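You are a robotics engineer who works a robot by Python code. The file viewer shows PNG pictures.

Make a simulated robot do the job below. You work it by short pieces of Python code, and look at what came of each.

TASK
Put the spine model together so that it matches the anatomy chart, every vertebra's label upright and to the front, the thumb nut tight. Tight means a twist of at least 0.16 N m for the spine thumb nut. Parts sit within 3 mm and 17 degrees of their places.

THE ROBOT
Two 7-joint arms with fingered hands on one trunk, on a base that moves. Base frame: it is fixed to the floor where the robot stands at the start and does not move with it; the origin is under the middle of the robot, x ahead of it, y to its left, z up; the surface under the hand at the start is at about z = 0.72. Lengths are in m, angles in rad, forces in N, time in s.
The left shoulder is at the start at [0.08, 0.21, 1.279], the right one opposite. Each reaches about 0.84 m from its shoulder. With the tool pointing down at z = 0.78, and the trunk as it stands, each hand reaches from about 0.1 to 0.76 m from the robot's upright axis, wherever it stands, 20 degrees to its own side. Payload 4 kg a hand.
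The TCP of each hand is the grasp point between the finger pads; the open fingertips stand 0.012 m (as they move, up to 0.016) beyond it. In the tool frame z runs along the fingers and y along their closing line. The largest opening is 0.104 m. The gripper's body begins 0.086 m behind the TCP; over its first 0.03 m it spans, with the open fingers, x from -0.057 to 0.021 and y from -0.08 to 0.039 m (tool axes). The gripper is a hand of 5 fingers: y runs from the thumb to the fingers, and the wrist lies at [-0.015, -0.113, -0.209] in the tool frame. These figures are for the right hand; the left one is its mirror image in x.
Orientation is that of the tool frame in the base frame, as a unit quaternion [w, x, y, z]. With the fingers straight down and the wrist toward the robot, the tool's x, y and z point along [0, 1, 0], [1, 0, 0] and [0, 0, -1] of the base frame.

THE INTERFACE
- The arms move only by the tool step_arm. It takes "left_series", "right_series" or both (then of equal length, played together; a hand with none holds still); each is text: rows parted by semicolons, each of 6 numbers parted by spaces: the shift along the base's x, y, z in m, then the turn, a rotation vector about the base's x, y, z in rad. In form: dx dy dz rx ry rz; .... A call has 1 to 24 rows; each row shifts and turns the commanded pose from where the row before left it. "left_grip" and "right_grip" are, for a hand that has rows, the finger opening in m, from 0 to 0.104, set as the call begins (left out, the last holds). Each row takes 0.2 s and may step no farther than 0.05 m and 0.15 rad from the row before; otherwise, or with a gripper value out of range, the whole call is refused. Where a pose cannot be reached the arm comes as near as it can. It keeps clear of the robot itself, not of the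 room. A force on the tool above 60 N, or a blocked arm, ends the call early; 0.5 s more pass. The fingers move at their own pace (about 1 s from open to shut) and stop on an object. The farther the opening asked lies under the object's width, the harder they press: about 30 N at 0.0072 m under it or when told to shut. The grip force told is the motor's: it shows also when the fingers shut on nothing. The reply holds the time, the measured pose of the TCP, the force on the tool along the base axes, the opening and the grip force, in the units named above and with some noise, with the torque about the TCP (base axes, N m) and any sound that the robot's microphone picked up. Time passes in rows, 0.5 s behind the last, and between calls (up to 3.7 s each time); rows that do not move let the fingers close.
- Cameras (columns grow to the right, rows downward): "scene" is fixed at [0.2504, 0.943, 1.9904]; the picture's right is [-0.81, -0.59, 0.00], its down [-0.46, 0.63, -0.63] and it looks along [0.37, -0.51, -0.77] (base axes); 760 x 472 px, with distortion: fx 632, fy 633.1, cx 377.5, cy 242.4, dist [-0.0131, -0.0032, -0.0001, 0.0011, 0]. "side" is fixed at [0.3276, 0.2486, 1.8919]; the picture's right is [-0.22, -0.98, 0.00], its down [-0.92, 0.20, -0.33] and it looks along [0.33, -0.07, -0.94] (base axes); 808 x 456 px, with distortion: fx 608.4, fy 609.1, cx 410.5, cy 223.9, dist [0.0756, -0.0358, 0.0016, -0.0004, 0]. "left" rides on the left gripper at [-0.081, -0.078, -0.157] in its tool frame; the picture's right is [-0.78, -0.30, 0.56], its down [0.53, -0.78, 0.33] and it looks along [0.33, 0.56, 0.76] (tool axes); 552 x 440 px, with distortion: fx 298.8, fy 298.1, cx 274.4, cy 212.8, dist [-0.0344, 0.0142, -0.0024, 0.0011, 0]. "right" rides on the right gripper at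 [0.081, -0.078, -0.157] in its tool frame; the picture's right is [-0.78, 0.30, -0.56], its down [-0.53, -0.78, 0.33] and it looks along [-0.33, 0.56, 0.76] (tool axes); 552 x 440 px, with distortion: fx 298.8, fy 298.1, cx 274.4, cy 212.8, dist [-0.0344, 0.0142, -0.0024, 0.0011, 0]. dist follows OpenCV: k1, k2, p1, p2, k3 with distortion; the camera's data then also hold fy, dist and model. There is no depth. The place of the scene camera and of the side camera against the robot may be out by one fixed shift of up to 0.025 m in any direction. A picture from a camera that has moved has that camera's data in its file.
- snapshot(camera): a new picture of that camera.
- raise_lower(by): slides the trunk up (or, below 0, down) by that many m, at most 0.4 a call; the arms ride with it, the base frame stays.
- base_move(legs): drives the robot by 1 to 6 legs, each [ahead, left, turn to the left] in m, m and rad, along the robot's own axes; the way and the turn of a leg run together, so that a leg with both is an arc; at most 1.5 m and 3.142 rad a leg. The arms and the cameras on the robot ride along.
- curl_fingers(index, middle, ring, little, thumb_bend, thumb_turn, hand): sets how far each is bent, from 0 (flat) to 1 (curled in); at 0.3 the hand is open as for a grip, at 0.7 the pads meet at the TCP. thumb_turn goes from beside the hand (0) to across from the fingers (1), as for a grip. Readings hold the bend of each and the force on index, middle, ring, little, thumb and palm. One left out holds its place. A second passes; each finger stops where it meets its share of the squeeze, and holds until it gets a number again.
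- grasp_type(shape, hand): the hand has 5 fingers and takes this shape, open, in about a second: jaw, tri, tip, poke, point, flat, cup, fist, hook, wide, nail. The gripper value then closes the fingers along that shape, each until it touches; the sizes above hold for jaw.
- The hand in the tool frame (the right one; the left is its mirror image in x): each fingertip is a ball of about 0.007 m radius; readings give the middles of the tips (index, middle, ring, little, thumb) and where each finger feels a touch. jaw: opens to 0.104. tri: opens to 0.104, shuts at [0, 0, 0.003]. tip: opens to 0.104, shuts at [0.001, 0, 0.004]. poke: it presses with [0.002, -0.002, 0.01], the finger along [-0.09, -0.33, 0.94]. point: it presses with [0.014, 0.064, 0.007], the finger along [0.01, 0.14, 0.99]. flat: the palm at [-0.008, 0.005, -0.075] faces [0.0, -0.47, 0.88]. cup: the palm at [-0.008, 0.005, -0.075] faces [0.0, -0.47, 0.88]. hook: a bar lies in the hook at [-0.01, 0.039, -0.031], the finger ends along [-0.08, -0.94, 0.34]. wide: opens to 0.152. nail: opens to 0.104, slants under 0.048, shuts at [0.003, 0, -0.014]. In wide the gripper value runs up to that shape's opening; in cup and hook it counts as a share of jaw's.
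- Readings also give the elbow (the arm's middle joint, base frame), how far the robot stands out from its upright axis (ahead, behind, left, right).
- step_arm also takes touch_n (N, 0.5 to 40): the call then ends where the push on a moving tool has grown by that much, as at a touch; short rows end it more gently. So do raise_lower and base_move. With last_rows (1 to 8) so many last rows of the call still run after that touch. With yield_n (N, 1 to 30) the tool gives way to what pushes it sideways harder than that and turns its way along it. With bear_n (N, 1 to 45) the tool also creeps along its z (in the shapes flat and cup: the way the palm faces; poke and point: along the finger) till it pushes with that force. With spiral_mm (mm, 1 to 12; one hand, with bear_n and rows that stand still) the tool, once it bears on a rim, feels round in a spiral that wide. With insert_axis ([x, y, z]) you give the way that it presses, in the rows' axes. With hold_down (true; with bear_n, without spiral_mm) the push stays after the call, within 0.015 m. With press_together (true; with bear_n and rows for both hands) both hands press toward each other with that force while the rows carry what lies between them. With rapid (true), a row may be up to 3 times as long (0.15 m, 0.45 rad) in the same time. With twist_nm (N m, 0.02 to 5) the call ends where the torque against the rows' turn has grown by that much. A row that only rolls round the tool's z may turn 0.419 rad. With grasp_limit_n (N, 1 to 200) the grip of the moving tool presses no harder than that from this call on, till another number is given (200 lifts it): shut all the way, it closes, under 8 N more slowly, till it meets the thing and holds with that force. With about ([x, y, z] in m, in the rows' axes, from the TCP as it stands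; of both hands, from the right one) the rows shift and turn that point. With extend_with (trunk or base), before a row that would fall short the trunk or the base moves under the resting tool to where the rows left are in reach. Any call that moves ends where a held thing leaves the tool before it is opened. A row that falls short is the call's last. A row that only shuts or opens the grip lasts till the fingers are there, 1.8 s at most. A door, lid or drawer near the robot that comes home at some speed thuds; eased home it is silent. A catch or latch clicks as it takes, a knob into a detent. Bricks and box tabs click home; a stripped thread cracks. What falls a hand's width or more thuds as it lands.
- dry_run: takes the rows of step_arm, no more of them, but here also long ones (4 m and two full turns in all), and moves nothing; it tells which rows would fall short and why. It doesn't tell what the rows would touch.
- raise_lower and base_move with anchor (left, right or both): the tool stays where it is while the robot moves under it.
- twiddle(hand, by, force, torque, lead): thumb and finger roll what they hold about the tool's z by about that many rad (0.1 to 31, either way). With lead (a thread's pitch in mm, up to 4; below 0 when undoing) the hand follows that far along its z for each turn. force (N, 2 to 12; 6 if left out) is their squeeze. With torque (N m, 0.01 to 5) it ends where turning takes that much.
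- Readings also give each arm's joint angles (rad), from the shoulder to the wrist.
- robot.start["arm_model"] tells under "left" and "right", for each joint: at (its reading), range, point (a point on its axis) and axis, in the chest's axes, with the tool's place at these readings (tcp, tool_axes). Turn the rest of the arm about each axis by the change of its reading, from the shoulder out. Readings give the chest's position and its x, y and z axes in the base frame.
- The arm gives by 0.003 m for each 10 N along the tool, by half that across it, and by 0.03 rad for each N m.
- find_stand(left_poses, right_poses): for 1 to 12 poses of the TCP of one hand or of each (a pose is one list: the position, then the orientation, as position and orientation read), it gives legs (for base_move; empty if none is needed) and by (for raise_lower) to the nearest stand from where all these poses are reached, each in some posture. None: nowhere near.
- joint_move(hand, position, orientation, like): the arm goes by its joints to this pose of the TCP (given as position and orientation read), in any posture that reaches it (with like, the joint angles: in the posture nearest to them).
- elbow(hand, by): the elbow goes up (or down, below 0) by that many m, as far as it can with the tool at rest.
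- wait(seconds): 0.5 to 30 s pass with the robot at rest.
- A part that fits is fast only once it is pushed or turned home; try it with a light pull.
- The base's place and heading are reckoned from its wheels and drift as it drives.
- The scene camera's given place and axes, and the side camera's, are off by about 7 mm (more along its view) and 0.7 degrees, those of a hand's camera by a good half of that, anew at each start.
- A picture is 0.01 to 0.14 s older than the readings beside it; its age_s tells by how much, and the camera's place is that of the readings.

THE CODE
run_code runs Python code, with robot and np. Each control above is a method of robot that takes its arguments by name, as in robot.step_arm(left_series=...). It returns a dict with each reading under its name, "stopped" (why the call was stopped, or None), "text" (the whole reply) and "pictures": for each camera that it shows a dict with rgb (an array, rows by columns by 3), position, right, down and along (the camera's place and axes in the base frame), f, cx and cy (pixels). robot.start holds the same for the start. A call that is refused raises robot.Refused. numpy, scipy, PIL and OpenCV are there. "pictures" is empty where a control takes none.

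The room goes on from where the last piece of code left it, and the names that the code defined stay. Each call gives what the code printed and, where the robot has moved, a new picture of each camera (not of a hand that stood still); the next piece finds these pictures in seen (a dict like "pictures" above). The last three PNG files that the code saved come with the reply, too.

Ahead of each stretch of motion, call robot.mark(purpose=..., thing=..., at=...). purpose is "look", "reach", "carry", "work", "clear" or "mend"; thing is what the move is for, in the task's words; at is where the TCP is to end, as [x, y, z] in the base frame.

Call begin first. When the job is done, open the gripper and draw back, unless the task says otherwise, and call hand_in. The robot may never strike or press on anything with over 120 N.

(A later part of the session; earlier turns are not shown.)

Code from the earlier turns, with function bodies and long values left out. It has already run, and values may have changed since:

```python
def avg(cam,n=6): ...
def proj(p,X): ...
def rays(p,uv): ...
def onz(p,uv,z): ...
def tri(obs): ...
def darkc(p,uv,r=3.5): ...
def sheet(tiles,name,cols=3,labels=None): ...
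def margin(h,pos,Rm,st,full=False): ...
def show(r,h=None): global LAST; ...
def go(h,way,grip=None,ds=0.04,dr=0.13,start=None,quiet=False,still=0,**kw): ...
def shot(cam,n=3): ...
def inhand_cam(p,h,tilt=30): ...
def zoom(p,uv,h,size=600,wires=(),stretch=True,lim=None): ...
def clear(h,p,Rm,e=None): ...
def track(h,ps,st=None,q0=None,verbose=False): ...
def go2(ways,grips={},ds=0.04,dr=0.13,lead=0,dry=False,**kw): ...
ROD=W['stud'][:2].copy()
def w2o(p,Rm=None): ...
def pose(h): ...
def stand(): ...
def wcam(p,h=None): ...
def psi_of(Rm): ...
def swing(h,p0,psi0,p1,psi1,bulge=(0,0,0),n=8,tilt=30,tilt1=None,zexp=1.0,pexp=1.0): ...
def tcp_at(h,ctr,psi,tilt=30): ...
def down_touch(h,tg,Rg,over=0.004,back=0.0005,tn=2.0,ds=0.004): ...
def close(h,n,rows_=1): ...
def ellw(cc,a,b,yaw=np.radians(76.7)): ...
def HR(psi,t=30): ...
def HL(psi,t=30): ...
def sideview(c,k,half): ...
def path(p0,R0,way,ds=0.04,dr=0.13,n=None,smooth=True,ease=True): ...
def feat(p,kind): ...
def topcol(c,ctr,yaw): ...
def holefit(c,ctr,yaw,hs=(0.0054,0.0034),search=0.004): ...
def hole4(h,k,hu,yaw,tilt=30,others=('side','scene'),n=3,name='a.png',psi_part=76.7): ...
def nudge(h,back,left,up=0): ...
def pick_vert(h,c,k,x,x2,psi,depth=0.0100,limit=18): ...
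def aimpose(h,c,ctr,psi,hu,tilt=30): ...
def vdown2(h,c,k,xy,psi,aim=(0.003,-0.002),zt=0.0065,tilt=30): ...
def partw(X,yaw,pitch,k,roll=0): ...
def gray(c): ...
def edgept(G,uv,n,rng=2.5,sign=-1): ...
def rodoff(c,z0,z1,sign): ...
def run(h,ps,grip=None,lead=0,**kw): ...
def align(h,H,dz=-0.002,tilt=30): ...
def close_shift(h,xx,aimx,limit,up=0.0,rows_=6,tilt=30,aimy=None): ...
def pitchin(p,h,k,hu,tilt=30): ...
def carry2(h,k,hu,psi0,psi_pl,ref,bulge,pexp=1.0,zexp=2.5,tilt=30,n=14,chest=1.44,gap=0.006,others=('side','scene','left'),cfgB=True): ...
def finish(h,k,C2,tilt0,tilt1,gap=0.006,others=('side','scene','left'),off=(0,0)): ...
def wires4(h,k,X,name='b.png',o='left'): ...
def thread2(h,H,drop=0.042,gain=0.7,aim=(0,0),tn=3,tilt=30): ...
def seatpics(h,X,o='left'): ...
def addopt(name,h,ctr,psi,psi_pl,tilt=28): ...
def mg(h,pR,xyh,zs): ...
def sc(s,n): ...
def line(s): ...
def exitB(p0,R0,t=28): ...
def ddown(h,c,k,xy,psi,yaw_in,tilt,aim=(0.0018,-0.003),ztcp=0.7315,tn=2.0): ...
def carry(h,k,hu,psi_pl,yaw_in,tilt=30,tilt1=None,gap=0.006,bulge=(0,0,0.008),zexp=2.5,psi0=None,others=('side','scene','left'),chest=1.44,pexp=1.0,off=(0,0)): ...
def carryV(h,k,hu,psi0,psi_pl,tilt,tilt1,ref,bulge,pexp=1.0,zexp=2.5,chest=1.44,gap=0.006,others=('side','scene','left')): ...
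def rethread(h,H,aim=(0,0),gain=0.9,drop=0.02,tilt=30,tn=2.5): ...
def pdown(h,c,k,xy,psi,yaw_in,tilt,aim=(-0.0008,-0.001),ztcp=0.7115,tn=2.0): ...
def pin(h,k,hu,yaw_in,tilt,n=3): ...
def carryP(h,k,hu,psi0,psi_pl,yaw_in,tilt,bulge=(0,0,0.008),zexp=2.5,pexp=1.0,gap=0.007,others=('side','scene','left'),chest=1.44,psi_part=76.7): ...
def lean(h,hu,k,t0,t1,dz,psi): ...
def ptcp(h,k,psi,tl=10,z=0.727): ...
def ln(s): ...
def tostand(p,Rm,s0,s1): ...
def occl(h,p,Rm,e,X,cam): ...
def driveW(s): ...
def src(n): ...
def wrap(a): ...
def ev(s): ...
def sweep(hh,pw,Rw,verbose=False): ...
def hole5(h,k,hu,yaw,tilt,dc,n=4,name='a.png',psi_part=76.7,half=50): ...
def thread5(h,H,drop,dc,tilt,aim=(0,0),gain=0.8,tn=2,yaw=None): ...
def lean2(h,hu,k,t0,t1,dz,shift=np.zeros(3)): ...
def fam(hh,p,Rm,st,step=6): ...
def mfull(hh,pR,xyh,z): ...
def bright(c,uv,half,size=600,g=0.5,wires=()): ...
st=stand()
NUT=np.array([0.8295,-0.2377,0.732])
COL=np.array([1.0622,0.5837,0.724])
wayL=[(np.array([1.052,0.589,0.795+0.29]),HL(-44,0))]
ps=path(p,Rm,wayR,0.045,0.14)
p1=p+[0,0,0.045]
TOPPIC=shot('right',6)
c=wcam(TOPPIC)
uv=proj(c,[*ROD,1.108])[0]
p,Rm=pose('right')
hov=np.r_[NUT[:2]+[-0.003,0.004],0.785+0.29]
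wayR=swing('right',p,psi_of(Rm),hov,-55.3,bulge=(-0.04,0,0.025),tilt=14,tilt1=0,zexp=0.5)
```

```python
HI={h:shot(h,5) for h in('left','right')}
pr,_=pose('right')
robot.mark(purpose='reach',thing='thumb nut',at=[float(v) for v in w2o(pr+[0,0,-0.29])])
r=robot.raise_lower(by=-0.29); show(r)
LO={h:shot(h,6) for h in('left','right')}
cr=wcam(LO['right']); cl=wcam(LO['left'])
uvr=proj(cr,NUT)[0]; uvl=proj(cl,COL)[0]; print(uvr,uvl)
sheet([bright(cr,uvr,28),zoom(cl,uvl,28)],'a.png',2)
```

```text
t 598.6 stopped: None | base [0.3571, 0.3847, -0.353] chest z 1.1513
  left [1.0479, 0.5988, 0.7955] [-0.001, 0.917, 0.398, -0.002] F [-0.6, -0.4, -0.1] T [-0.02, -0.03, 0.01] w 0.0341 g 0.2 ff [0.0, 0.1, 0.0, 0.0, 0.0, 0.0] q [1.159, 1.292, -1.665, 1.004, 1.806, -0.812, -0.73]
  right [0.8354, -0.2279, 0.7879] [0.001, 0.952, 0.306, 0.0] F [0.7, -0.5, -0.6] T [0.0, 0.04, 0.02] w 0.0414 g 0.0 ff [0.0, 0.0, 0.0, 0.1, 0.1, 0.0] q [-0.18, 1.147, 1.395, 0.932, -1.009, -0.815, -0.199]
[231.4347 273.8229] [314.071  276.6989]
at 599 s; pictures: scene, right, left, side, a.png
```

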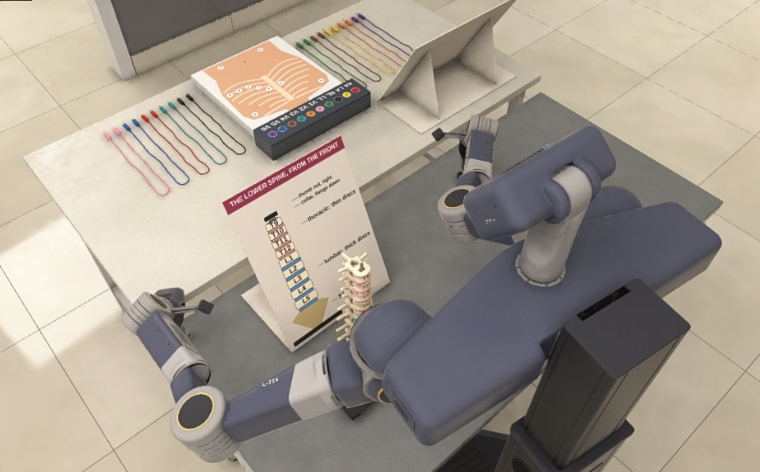

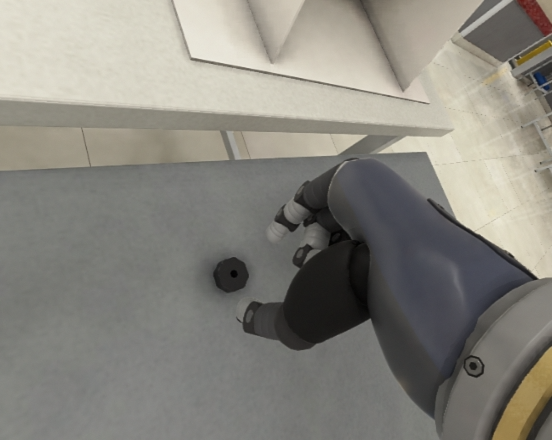

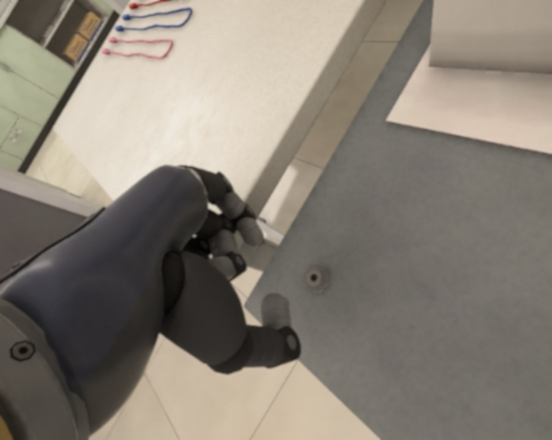

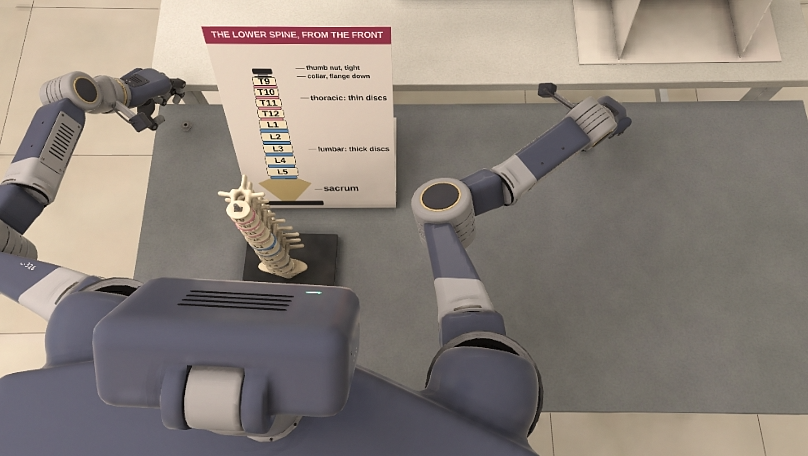

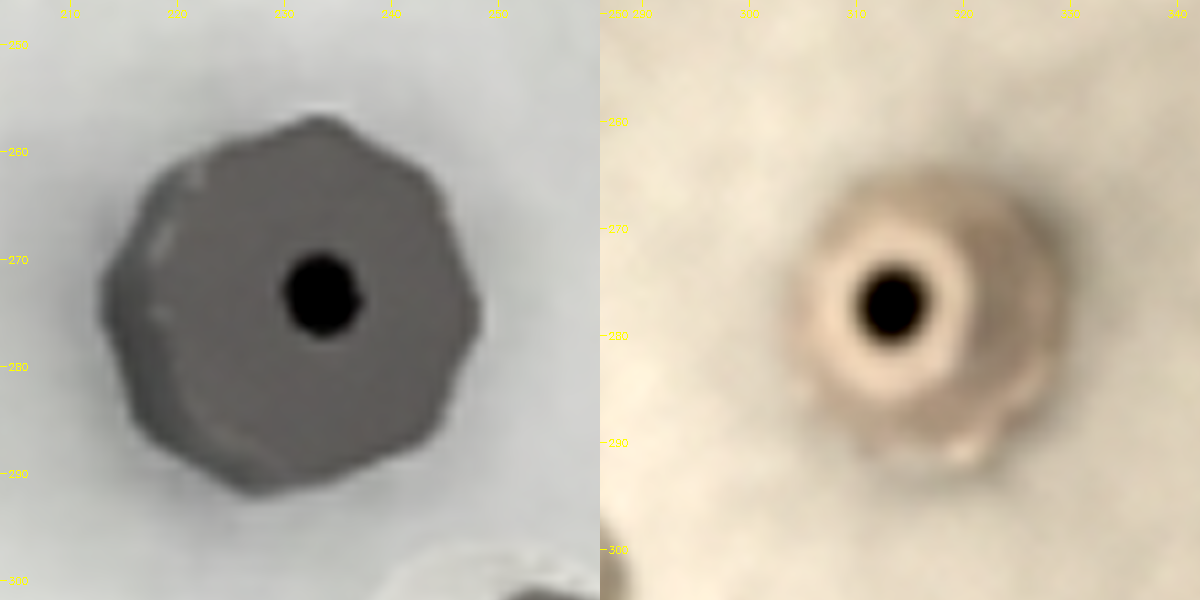

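```python
ur=darkc(LO['right'],(233.5,273.4),6); ul=darkc(LO['left'],(313.4,277.1),5.5); print(ur,ul)
crh=wcam(HI['right']); clh=wcam(HI['left'])
urh=darkc(HI['right'],proj(crh,NUT)[0]+[1,0],3); ulh=darkc(HI['left'],proj(clh,COL)[0],3); print(urh,ulh)
print('nut tri',tri([(cr,ur),(crh,urh)]),onz(cr,ur,0.732)); print('collar tri',tri([(cl,ul),(clh,ulh)]),onz(cl,ul,0.724))
print('view dirs',rays(cr,ur),rays(cl,ul),cl['position'],cr['position'])
def circ(c_,r_): return ellw(c_,r_,r_)
tiles=[]
for ztop in(0.725,0.728,0.731):
    X=onz(cl,ul,ztop)[0]; print(ztop,X)
    tiles.append(zoom(cl,uvl+[2,0],20,500,wires=[circ(X,0.0032),circ(X,0.007),circ([*X[:2],0.7195],0.012),circ([*X[:2],0.7215],0.007)]))
tiles.append(zoom(cl,uvl+[2,0],20,500))
X=onz(cr,ur,0.732)[0]
lob=lambda X,a0:np.array([X+0.0135*np.array([np.cos(a),np.sin(a),0]) for a in np.radians(a0+np.arange(9)*45)])
tiles.append(bright(cr,uvr,24,500,wires=[circ(X,0.00275),lob(X,-55.3+22.5),lob(X-[0,0,0.008],-55.3+22.5)]))
tiles.append(zoom(clh,ulh,10,500))
sheet(tiles,'a.png',3)
```

```text
[233.4567 273.4521] [313.3975 277.2552]
[147.9984 305.2471] [395.8199 308.4692]
nut tri (array([ 0.8292, -0.236 ,  0.7384]), [array([0.11, 0.32]), array([-0.05, -0.16])]) [[ 0.8289 -0.2394  0.732 ]]
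collar tri (array([1.0638, 0.5848, 0.7218]), [array([-0.2 ,  0.53]), array([ 0.09, -0.29])]) [[1.0626 0.5843 0.724 ]]
view dirs [[-0.0809 -0.4712 -0.8783]] [[ 0.4778  0.0025 -0.8785]] [0.9376 0.5837 0.9539] [ 0.8489 -0.1231  0.9489]
0.725 [1.0621 0.5843 0.725 ]
0.728 [1.0605 0.5843 0.728 ]
0.731 [1.0588 0.5843 0.731 ]
at 599 s; pictures: a.png
```

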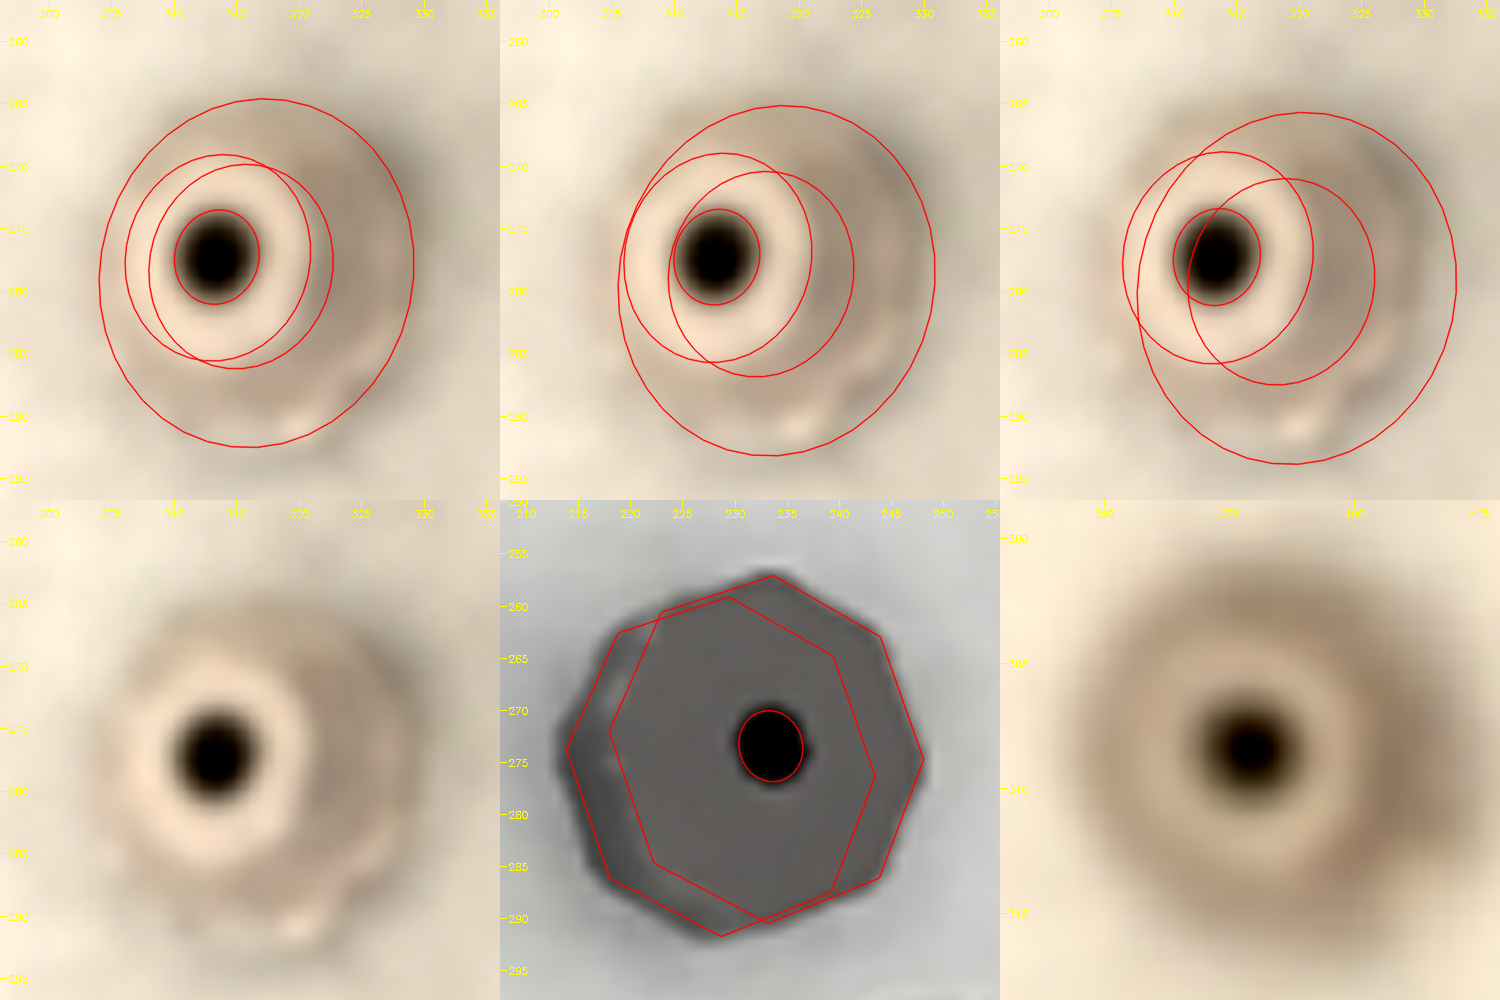

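```python
Xn=onz(cr,ur,0.7325)[0]
tg,Rg=aimpose('right',cr,Xn,-55.3,[0,0,-0.002],0); print(tg,psi_of(Rg))
p,Rm=pose('right')
robot.mark(purpose='reach',thing='thumb nut',at=[float(v) for v in w2o(tg)])
r=go('right',[(np.r_[tg[:2],p[2]-0.025],Rg),(tg+[0,0,0.012],Rg)],ds=0.016,quiet=True)
r=go('right',[(tg,Rg)],ds=0.004,touch_n=2,start=(tg+[0,0,0.012],Rg)); print(pose('right')[0],r['right_fingertips'])
N1=shot('right',5); q,Ru=inhand_cam(N1,'right',0); zt=0.7325-pose('right')[0][2]
u1=darkc(N1,proj(q,[0,0,zt])[0],8); print(u1,onz(q,u1,zt))
sheet([bright(q,u1,55,wires=[circ([0,0,zt],0.00275),lob(np.array([0,0,zt]),22.5)]),bright(q,u1,55)],'a.png',2)
```

```text
[ 0.8291 -0.2394  0.7346] -55.20904323282981
t 600.9 stopped: None | base [0.3572, 0.3847, -0.353] chest z 1.1513
  right [0.8358, -0.2339, 0.7328] [0.0, 0.952, 0.306, -0.001] F [0.7, 0.5, 0.8] T [-0.04, 0.0, 0.01] w 0.0414 g 0.1 ff [0.0, 0.1, 0.0, 0.1, 0.0, 0.1] q [-0.098, 1.07, 1.375, 0.761, -1.012, -0.695, -0.115]
[ 0.8275 -0.2394  0.7328] [[0.0002, 0.0281, 0.0043], [-0.0091, -0.0034, -0.0469], [-0.0248, -0.0084, -0.0553], [-0.0364, -0.0077, -0.0623], [-0.0003, -0.0289, 0.0038]]
[267.0799 267.0792] [[ 0.0007 -0.0005 -0.0003]]
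at 601 s; pictures: scene, right, side, a.png
```

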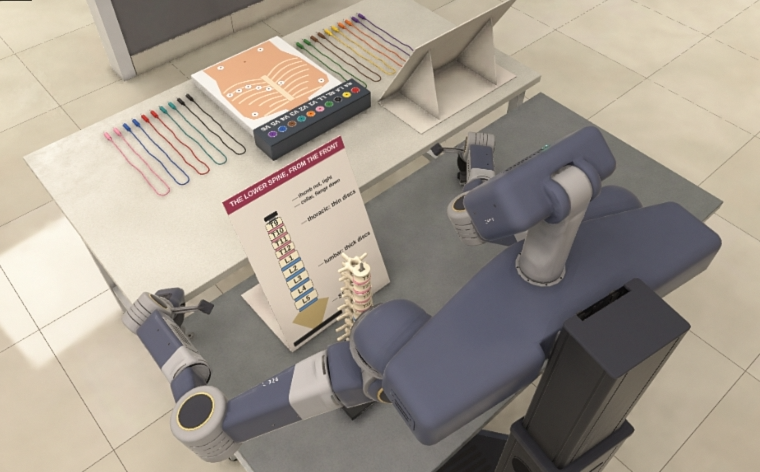

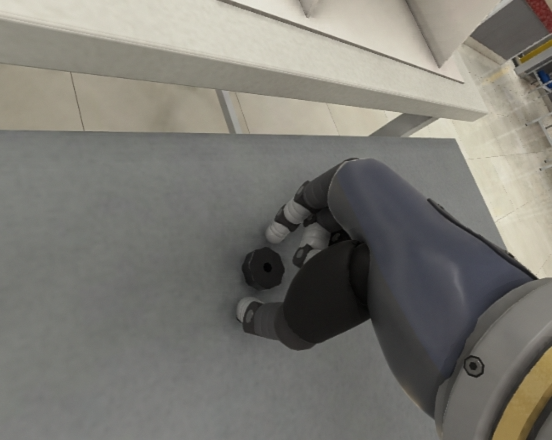

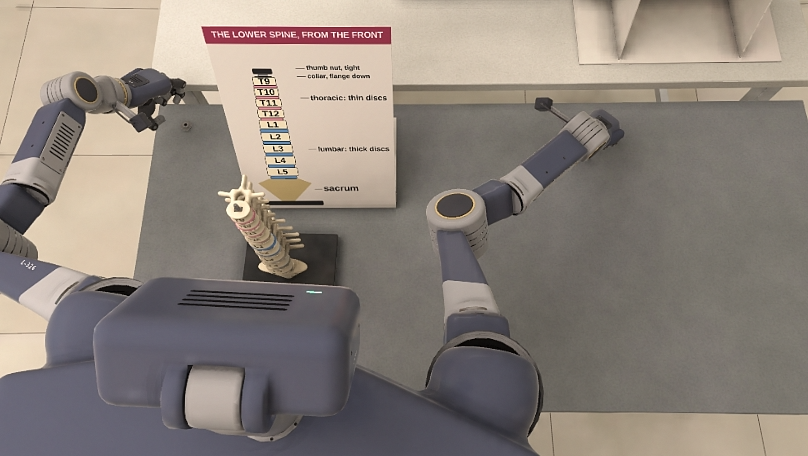

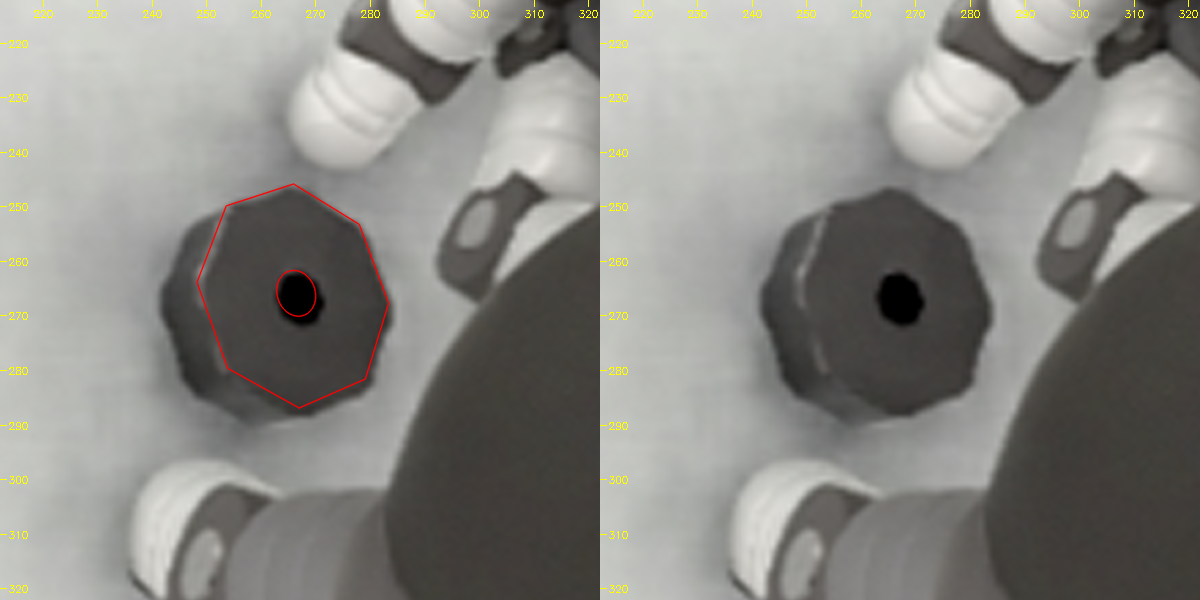

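```python
r=close('right',10); print(r['right_fingertips'],r.get('right_touch'))
N2=shot('right',5); q,Ru=inhand_cam(N2,'right',0); zt=0.7325-pose('right')[0][2]
u2=darkc(N2,u1,8); print(u2,onz(q,u2,zt),zt)
sheet([bright(q,u2,45,wires=[circ([0,0,zt],0.00275),lob(np.array([0,0,zt]),22.5)]),bright(q,u2,45)],'a.png',2)
```

```text
t 602.4 stopped: None | base [0.3572, 0.3847, -0.353] chest z 1.1513
  right [0.8357, -0.2338, 0.7329] [0.001, 0.952, 0.306, 0.0] F [0.2, 0.2, 0.3] T [-0.01, 0.01, -0.01] w 0.0254 g 10.0 ff [8.7, 0.1, 0.0, 0.0, 8.7, 0.0] q [-0.098, 1.07, 1.375, 0.763, -1.012, -0.693, -0.117]
   right_touch [[0.0013, 0.0145, 0.0036], None, None, None, [-0.0001, -0.0124, 0.0037]]
[[0.0014, 0.02, 0.0038], [-0.009, -0.0038, -0.0519], [-0.0248, -0.0067, -0.059], [-0.0366, -0.0081, -0.0669], [0.0007, -0.0172, 0.0023]] [[0.0013, 0.0145, 0.0036], None, None, None, [-0.0001, -0.0124, 0.0037]]
[268.2489 263.9374] [[ 0.0009  0.0019 -0.0004]] -0.0003999999999998449
at 602 s; pictures: scene, right, side, a.png
```

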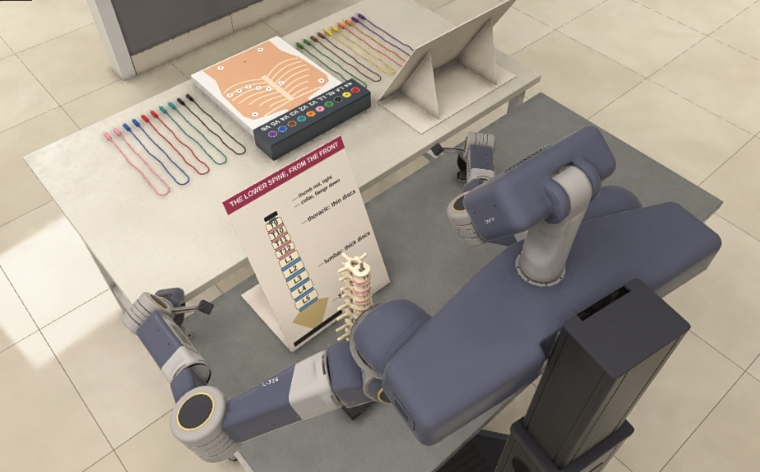

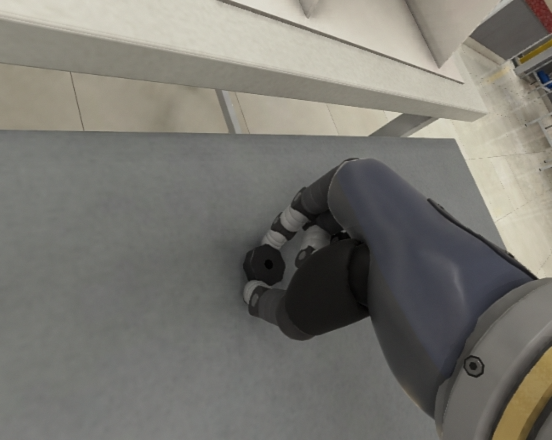

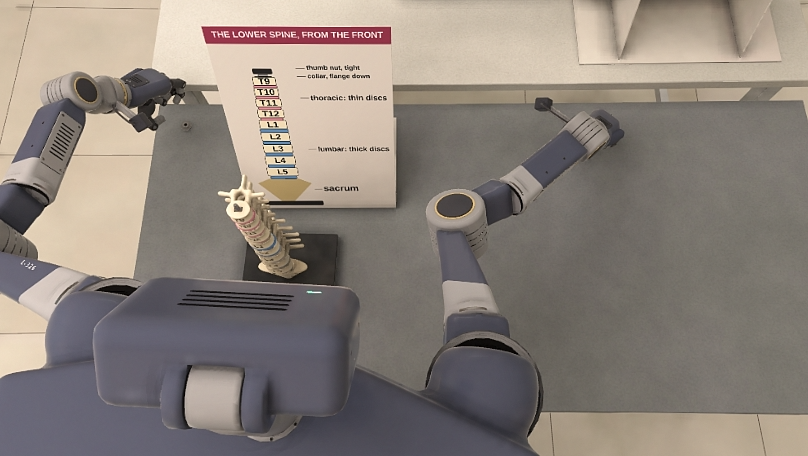

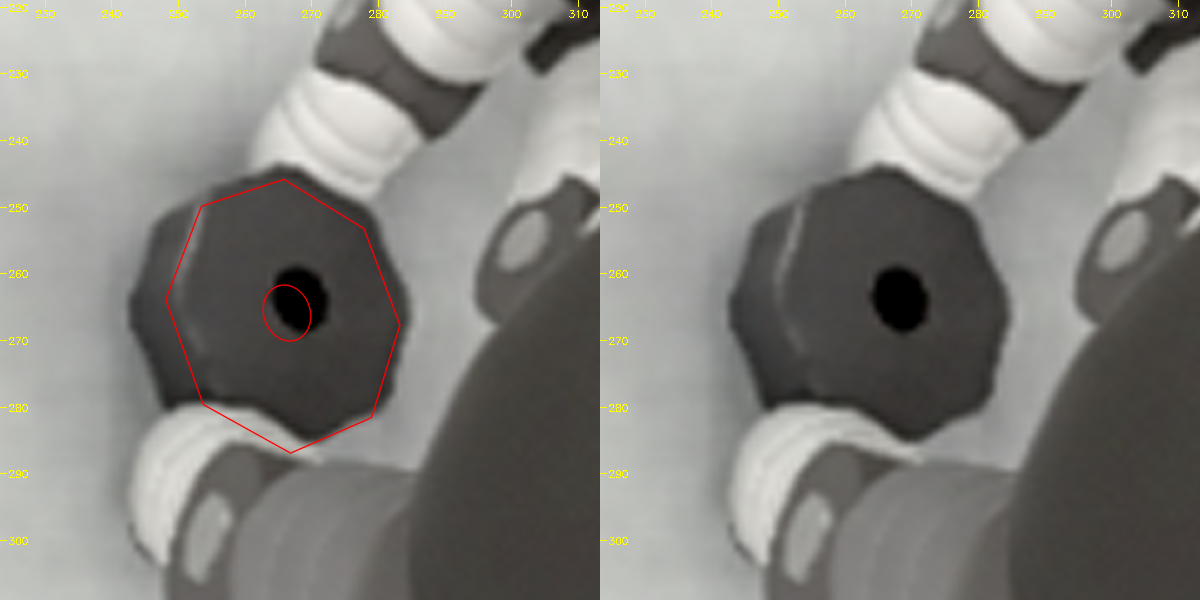

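```python
Xc=onz(cl,ul,0.7255)[0]
tgL,RgL=aimpose('left',cl,Xc,-46,[0.003,-0.0003,0.7255-0.713],0); print(tgL,psi_of(RgL),margin('left',tgL,RgL,stand()))
pr,Rr_=pose('right')
robot.mark(purpose='reach',thing='collar',at=[float(v) for v in w2o(tgL)])
r=go2({'left':[(np.r_[tgL[:2],0.766],RgL)],'right':[(pr+[0,0,0.04],Rr_)]},ds=0.012)
r=go('left',[(np.r_[tgL[:2],0.728],RgL)],ds=0.005,touch_n=1.5,start=(np.r_[tgL[:2],0.766],RgL)); print(pose('left')[0])
C1=shot('left',6); c1=wcam(C1); u1c=darkc(C1,proj(c1,Xc)[0],7); print(u1c,onz(c1,u1c,0.7255),Xc)
sd=avg('side',5)
sheet([zoom(c1,u1c+[-20,0],80),zoom(sd,(170,105),45)],'a.png',2)
```

```text
[1.0655 0.5854 0.7121] -46.02032686541592 0.3983327289252654
t 603.6 stopped: None | base [0.3572, 0.3847, -0.353] chest z 1.1512
  left [1.0601, 0.5936, 0.7662] [0.001, 0.925, 0.38, 0.001] F [0.7, 0.5, 0.2] T [-0.03, -0.01, 0.01] w 0.0341 g 0.0 ff [0.0, 0.0, 0.1, 0.0, 0.0, 0.1] q [1.079, 1.223, -1.621, 0.859, 1.831, -0.817, -0.871]
  right [0.8362, -0.2336, 0.7721] [0.001, 0.952, 0.306, 0.0] F [0.2, -0.5, 0.0] T [0.0, 0.02, 0.01] w 0.025 g 9.8 ff [8.9, 0.1, 0.1, 0.0, 8.9, 0.0] q [-0.145, 1.131, 1.393, 0.876, -1.011, -0.78, -0.182]
   right_touch [[0.0004, 0.015, 0.0044], None, None, None, [0.0, -0.0113, 0.0026]]
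t 606.0 stopped: None | base [0.3572, 0.3847, -0.353] chest z 1.1512
  left [1.0629, 0.5954, 0.7259] [0.001, 0.925, 0.38, 0.002] F [-0.8, 0.1, 0.6] T [0.0, 0.02, -0.02] w 0.0341 g 0.0 ff [0.1, 0.0, 0.1, 0.0, 0.0, 0.0] q [1.035, 1.141, -1.585, 0.752, 1.829, -0.791, -0.972]
   right_touch [[0.001, 0.0154, 0.0042], None, None, None, [0.0001, -0.0117, 0.0025]]
[1.0663 0.5866 0.7259]
[279.6701 272.6522] [[1.0626 0.5853 0.7255]] [1.0618 0.5843 0.7255]
at 606 s; pictures: scene, right, left, side, a.png
```

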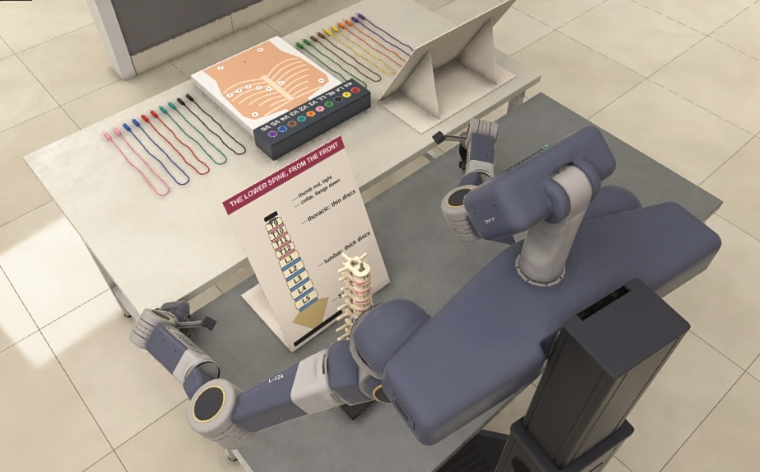

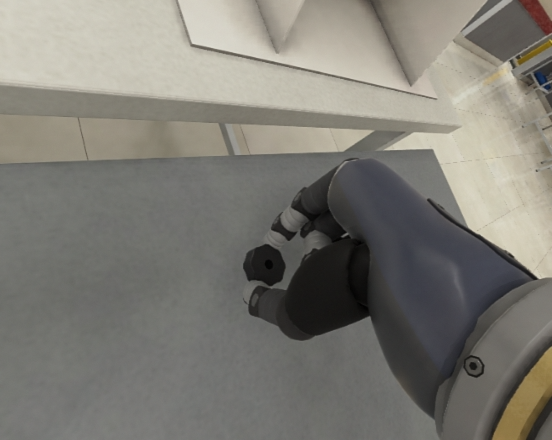

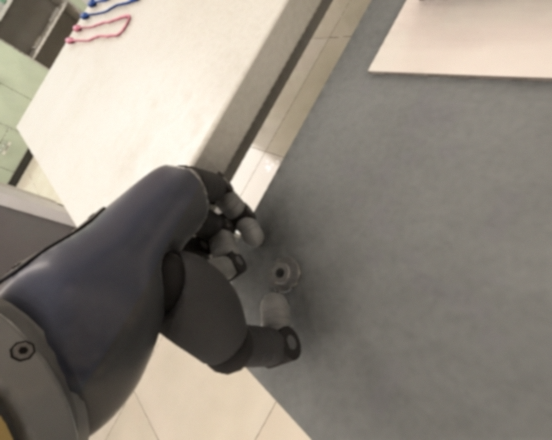

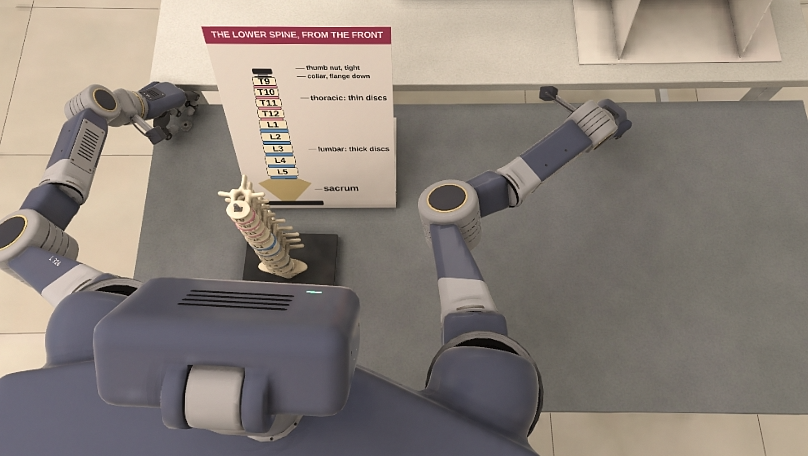

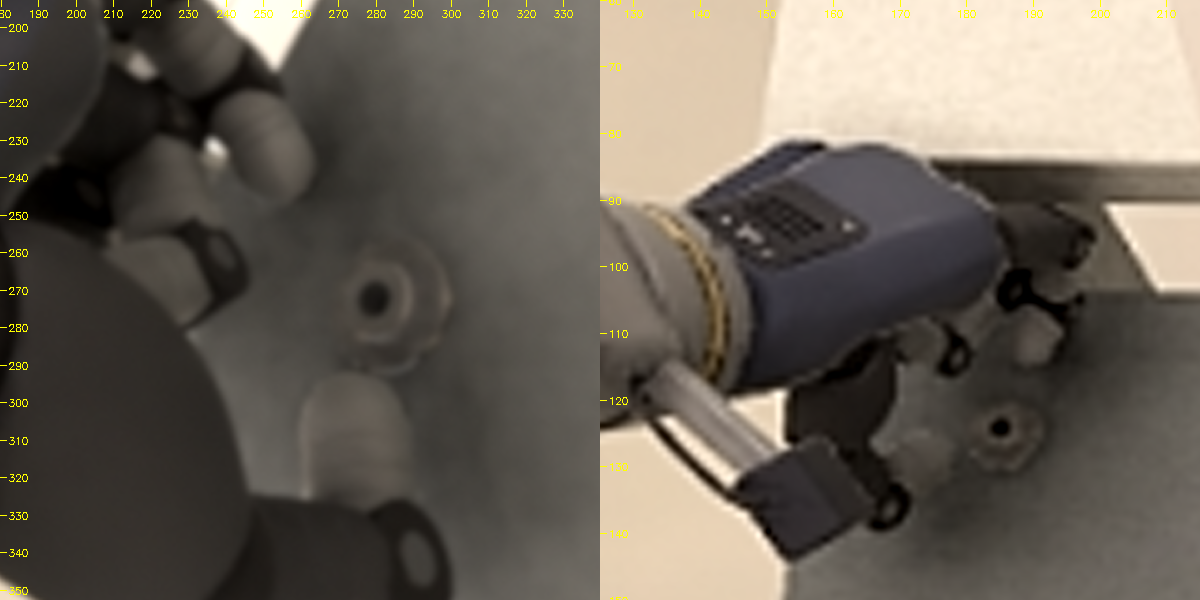

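```python
print(tri([(cl,ul),(c1,u1c)]))
tiles=[]
for ztop in(0.725,0.727,0.729):
    X=onz(c1,u1c,ztop)[0]; print(ztop,X)
    tiles.append(zoom(c1,u1c+[4,2],24,500,wires=[circ(X,0.0032),circ(X,0.007),circ([*X[:2],0.7195],0.012),circ([*X[:2],0.7215],0.012),circ([*X[:2],0.7215],0.007)]))
tiles.append(zoom(c1,u1c+[4,2],24,500))
N3=shot('right',5); qr,_=inhand_cam(N3,'right',0); u3=darkc(N3,u2,8); print(u2,u3)
tiles+= [bright(inhand_cam(N2,'right',0)[0],u2,32,500),bright(qr,u2,32,500)]
sheet(tiles,'a.png',3)
```

```text
(array([1.059 , 0.5848, 0.7307]), [array([-0.18,  0.57]), array([ 0.23, -0.76])])
0.725 [1.063  0.5853 0.725 ]
0.727 [1.0616 0.5853 0.727 ]
0.729 [1.0602 0.5853 0.729 ]
[268.2489 263.9374] [268.3857 264.0359]
at 606 s; pictures: a.png
```

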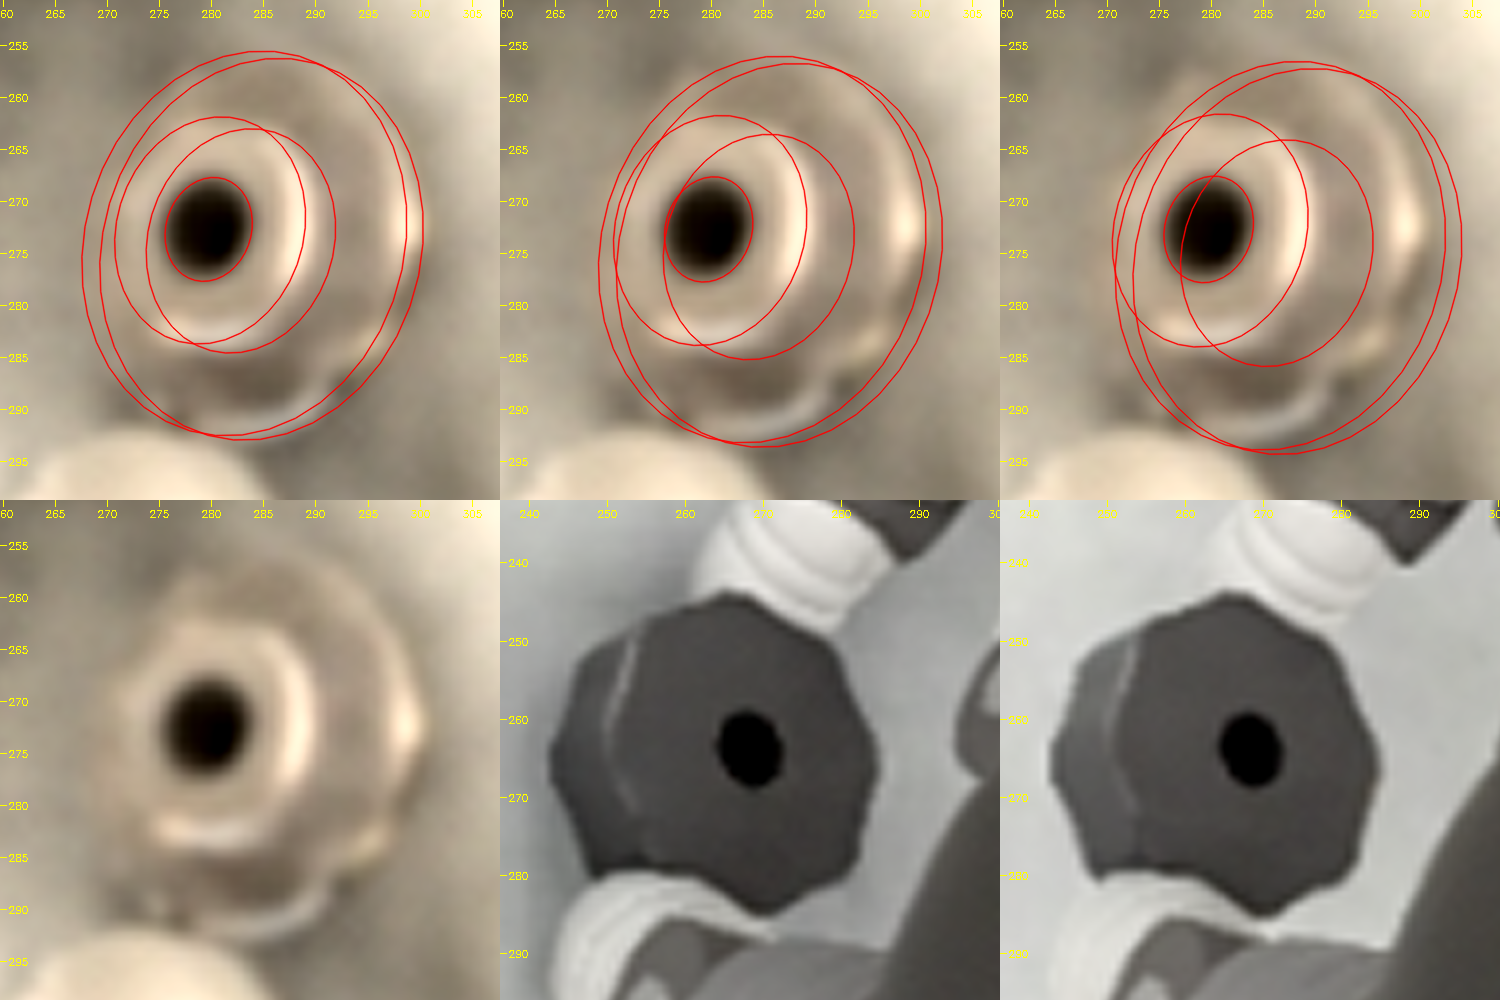

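```python
Xc=onz(c1,u1c,0.7262)[0]
tgL,RgL=aimpose('left',c1,Xc,-46,[0.003,-0.0003,0.7262-0.713],0); print(tgL,pose('left')[0])
r=down_touch('left',tgL,RgL,over=0.004,back=0.0002,tn=2.0,ds=0.003); print(pose('left')[0],r['left_fingertips'],r.get('left_touch'))
C2=shot('left',6); ql,_=inhand_cam(C2,'left',0); ztc=0.7262-pose('left')[0][2]
u2c=darkc(C2,proj(ql,[0.003,0,ztc])[0],8); Hc=onz(ql,u2c,ztc)[0]; print(u2c,Hc)
tips=[np.array(t)*[-1,1,-1] for t in r['left_fingertips']]
sheet([zoom(ql,u2c,50,wires=[circ(Hc,0.0032),circ(Hc-[0,0,0.004],0.012),np.array([tips[0],tips[4]])]),zoom(ql,u2c,50)],'a.png',2)
```

```text
[1.0646 0.5873 0.7126] [1.0663 0.5866 0.7259]
t 607.9 stopped: stopped in row 7 (left hand): the force on the tool changed by as much as was asked; the commanded pose now lies on the row's line, as far along as the tool got | base [0.3572, 0.3847, -0.353] chest z 1.1511
  left [1.0601, 0.5946, 0.7148] [0.001, 0.925, 0.38, 0.001] F [0.5, -0.4, -0.3] T [0.0, 0.01, -0.02] w 0.034 g 0.1 ff [0.2, 0.0, 0.0, 0.0, 0.1, 0.0] q [1.021, 1.126, -1.599, 0.714, 1.866, -0.777, -1.016]
   left_touch [[-0.0052, 0.0196, -0.006], None, None, None, None]
   right_touch [[0.0011, 0.0153, 0.0037], None, None, None, [-0.0005, -0.0121, 0.0027]]
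[1.0635 0.5858 0.7148] [[-0.0018, 0.0244, -0.0147], [0.0091, -0.0043, -0.0466], [0.0247, -0.0065, -0.0558], [0.0353, -0.0085, -0.062], [-0.0028, -0.0244, -0.0148]] [[-0.0052, 0.0196, -0.006], None, None, None, None]
[266.6832 266.329 ] [0.0026 0.0006 0.0114]
at 608 s; pictures: scene, left, side, a.png
```

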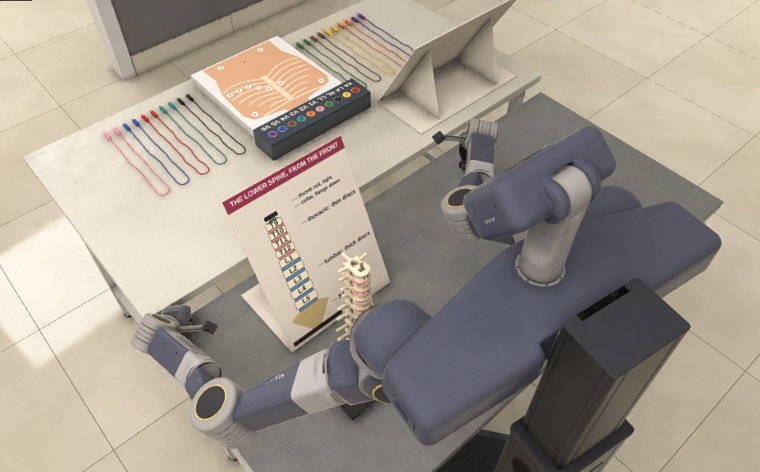

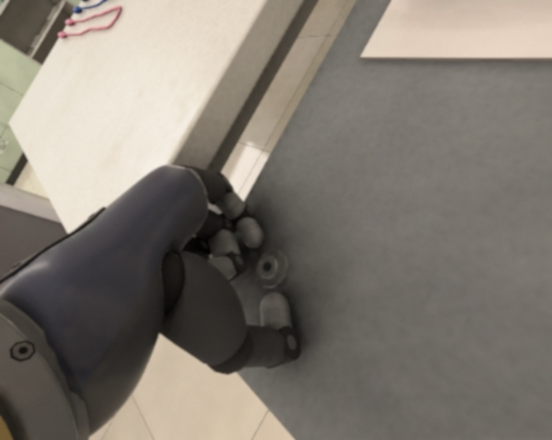

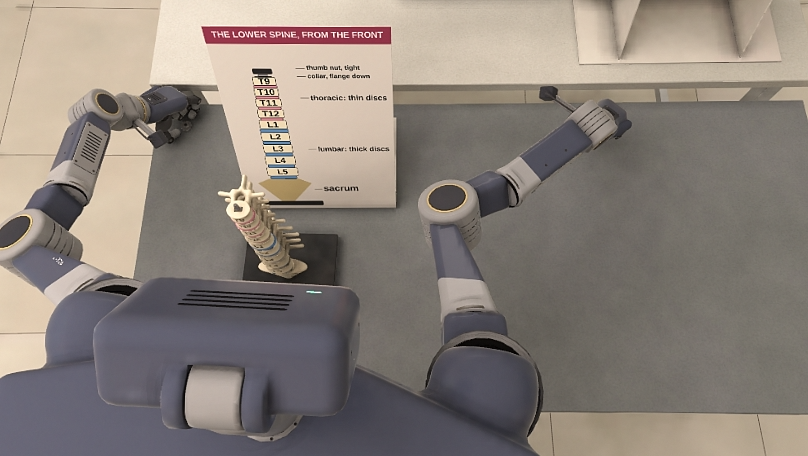

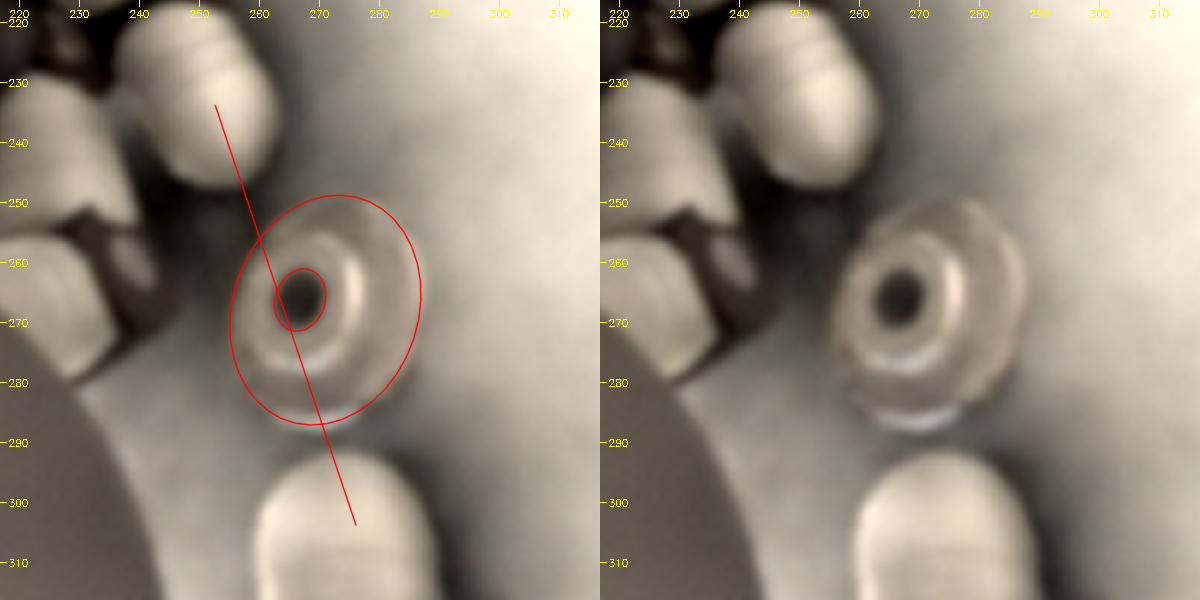

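```python
r=robot.step_arm(left_series='0 0 0 0 0 0',left_grip=0.0,grasp_limit_n=5,bear_n=3); show(r); print(r['left_fingertips'],r.get('left_touch'))
C3=shot('left',6); ql,_=inhand_cam(C3,'left',0); ztc=0.727-pose('left')[0][2]
u3c=darkc(C3,u2c,8); Hc=onz(ql,u3c,ztc)[0]; print(u3c,Hc)
sheet([zoom(ql,u3c,40,wires=[circ(Hc,0.0032),circ(Hc-[0,0,0.004],0.012)]),zoom(ql,u3c,40)],'a.png',2)
```

```text
t 609.8 stopped: None | base [0.3572, 0.3847, -0.353] chest z 1.1511
  left [1.0606, 0.5947, 0.7149] [0.001, 0.925, 0.381, 0.001] F [1.0, 1.2, 3.7] T [-0.07, 0.0, 0.02] w 0.0166 g 4.2 ff [8.1, 0.0, 0.0, 0.0, 7.4, 0.0] q [1.018, 1.124, -1.595, 0.707, 1.868, -0.777, -1.018]
  right [0.8353, -0.2337, 0.7722] [0.001, 0.952, 0.306, 0.0] F [1.5, 0.3, -0.3] T [0.01, -0.02, 0.02] w 0.024 g 9.7 ff [8.5, 0.0, 0.0, 0.1, 8.5, 0.0] q [-0.145, 1.131, 1.391, 0.873, -1.012, -0.78, -0.18]
   left_touch [[-0.0043, 0.0112, -0.0066], None, None, None, [-0.0037, -0.0131, -0.007]]
   right_touch [[0.001, 0.0148, 0.0036], None, None, None, [0.0, -0.0121, 0.0035]]
[[-0.0029, 0.0147, -0.0137], [0.0089, -0.0031, -0.0552], [0.0251, -0.0068, -0.0616], [0.0359, -0.0074, -0.0678], [-0.0033, -0.0181, -0.0141]] [[-0.0043, 0.0112, -0.0066], None, None, None, [-0.0037, -0.0131, -0.007]]
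[268.7829 268.3792] [ 0.0039 -0.0017  0.0121]
at 610 s; pictures: scene, left, side, a.png
```

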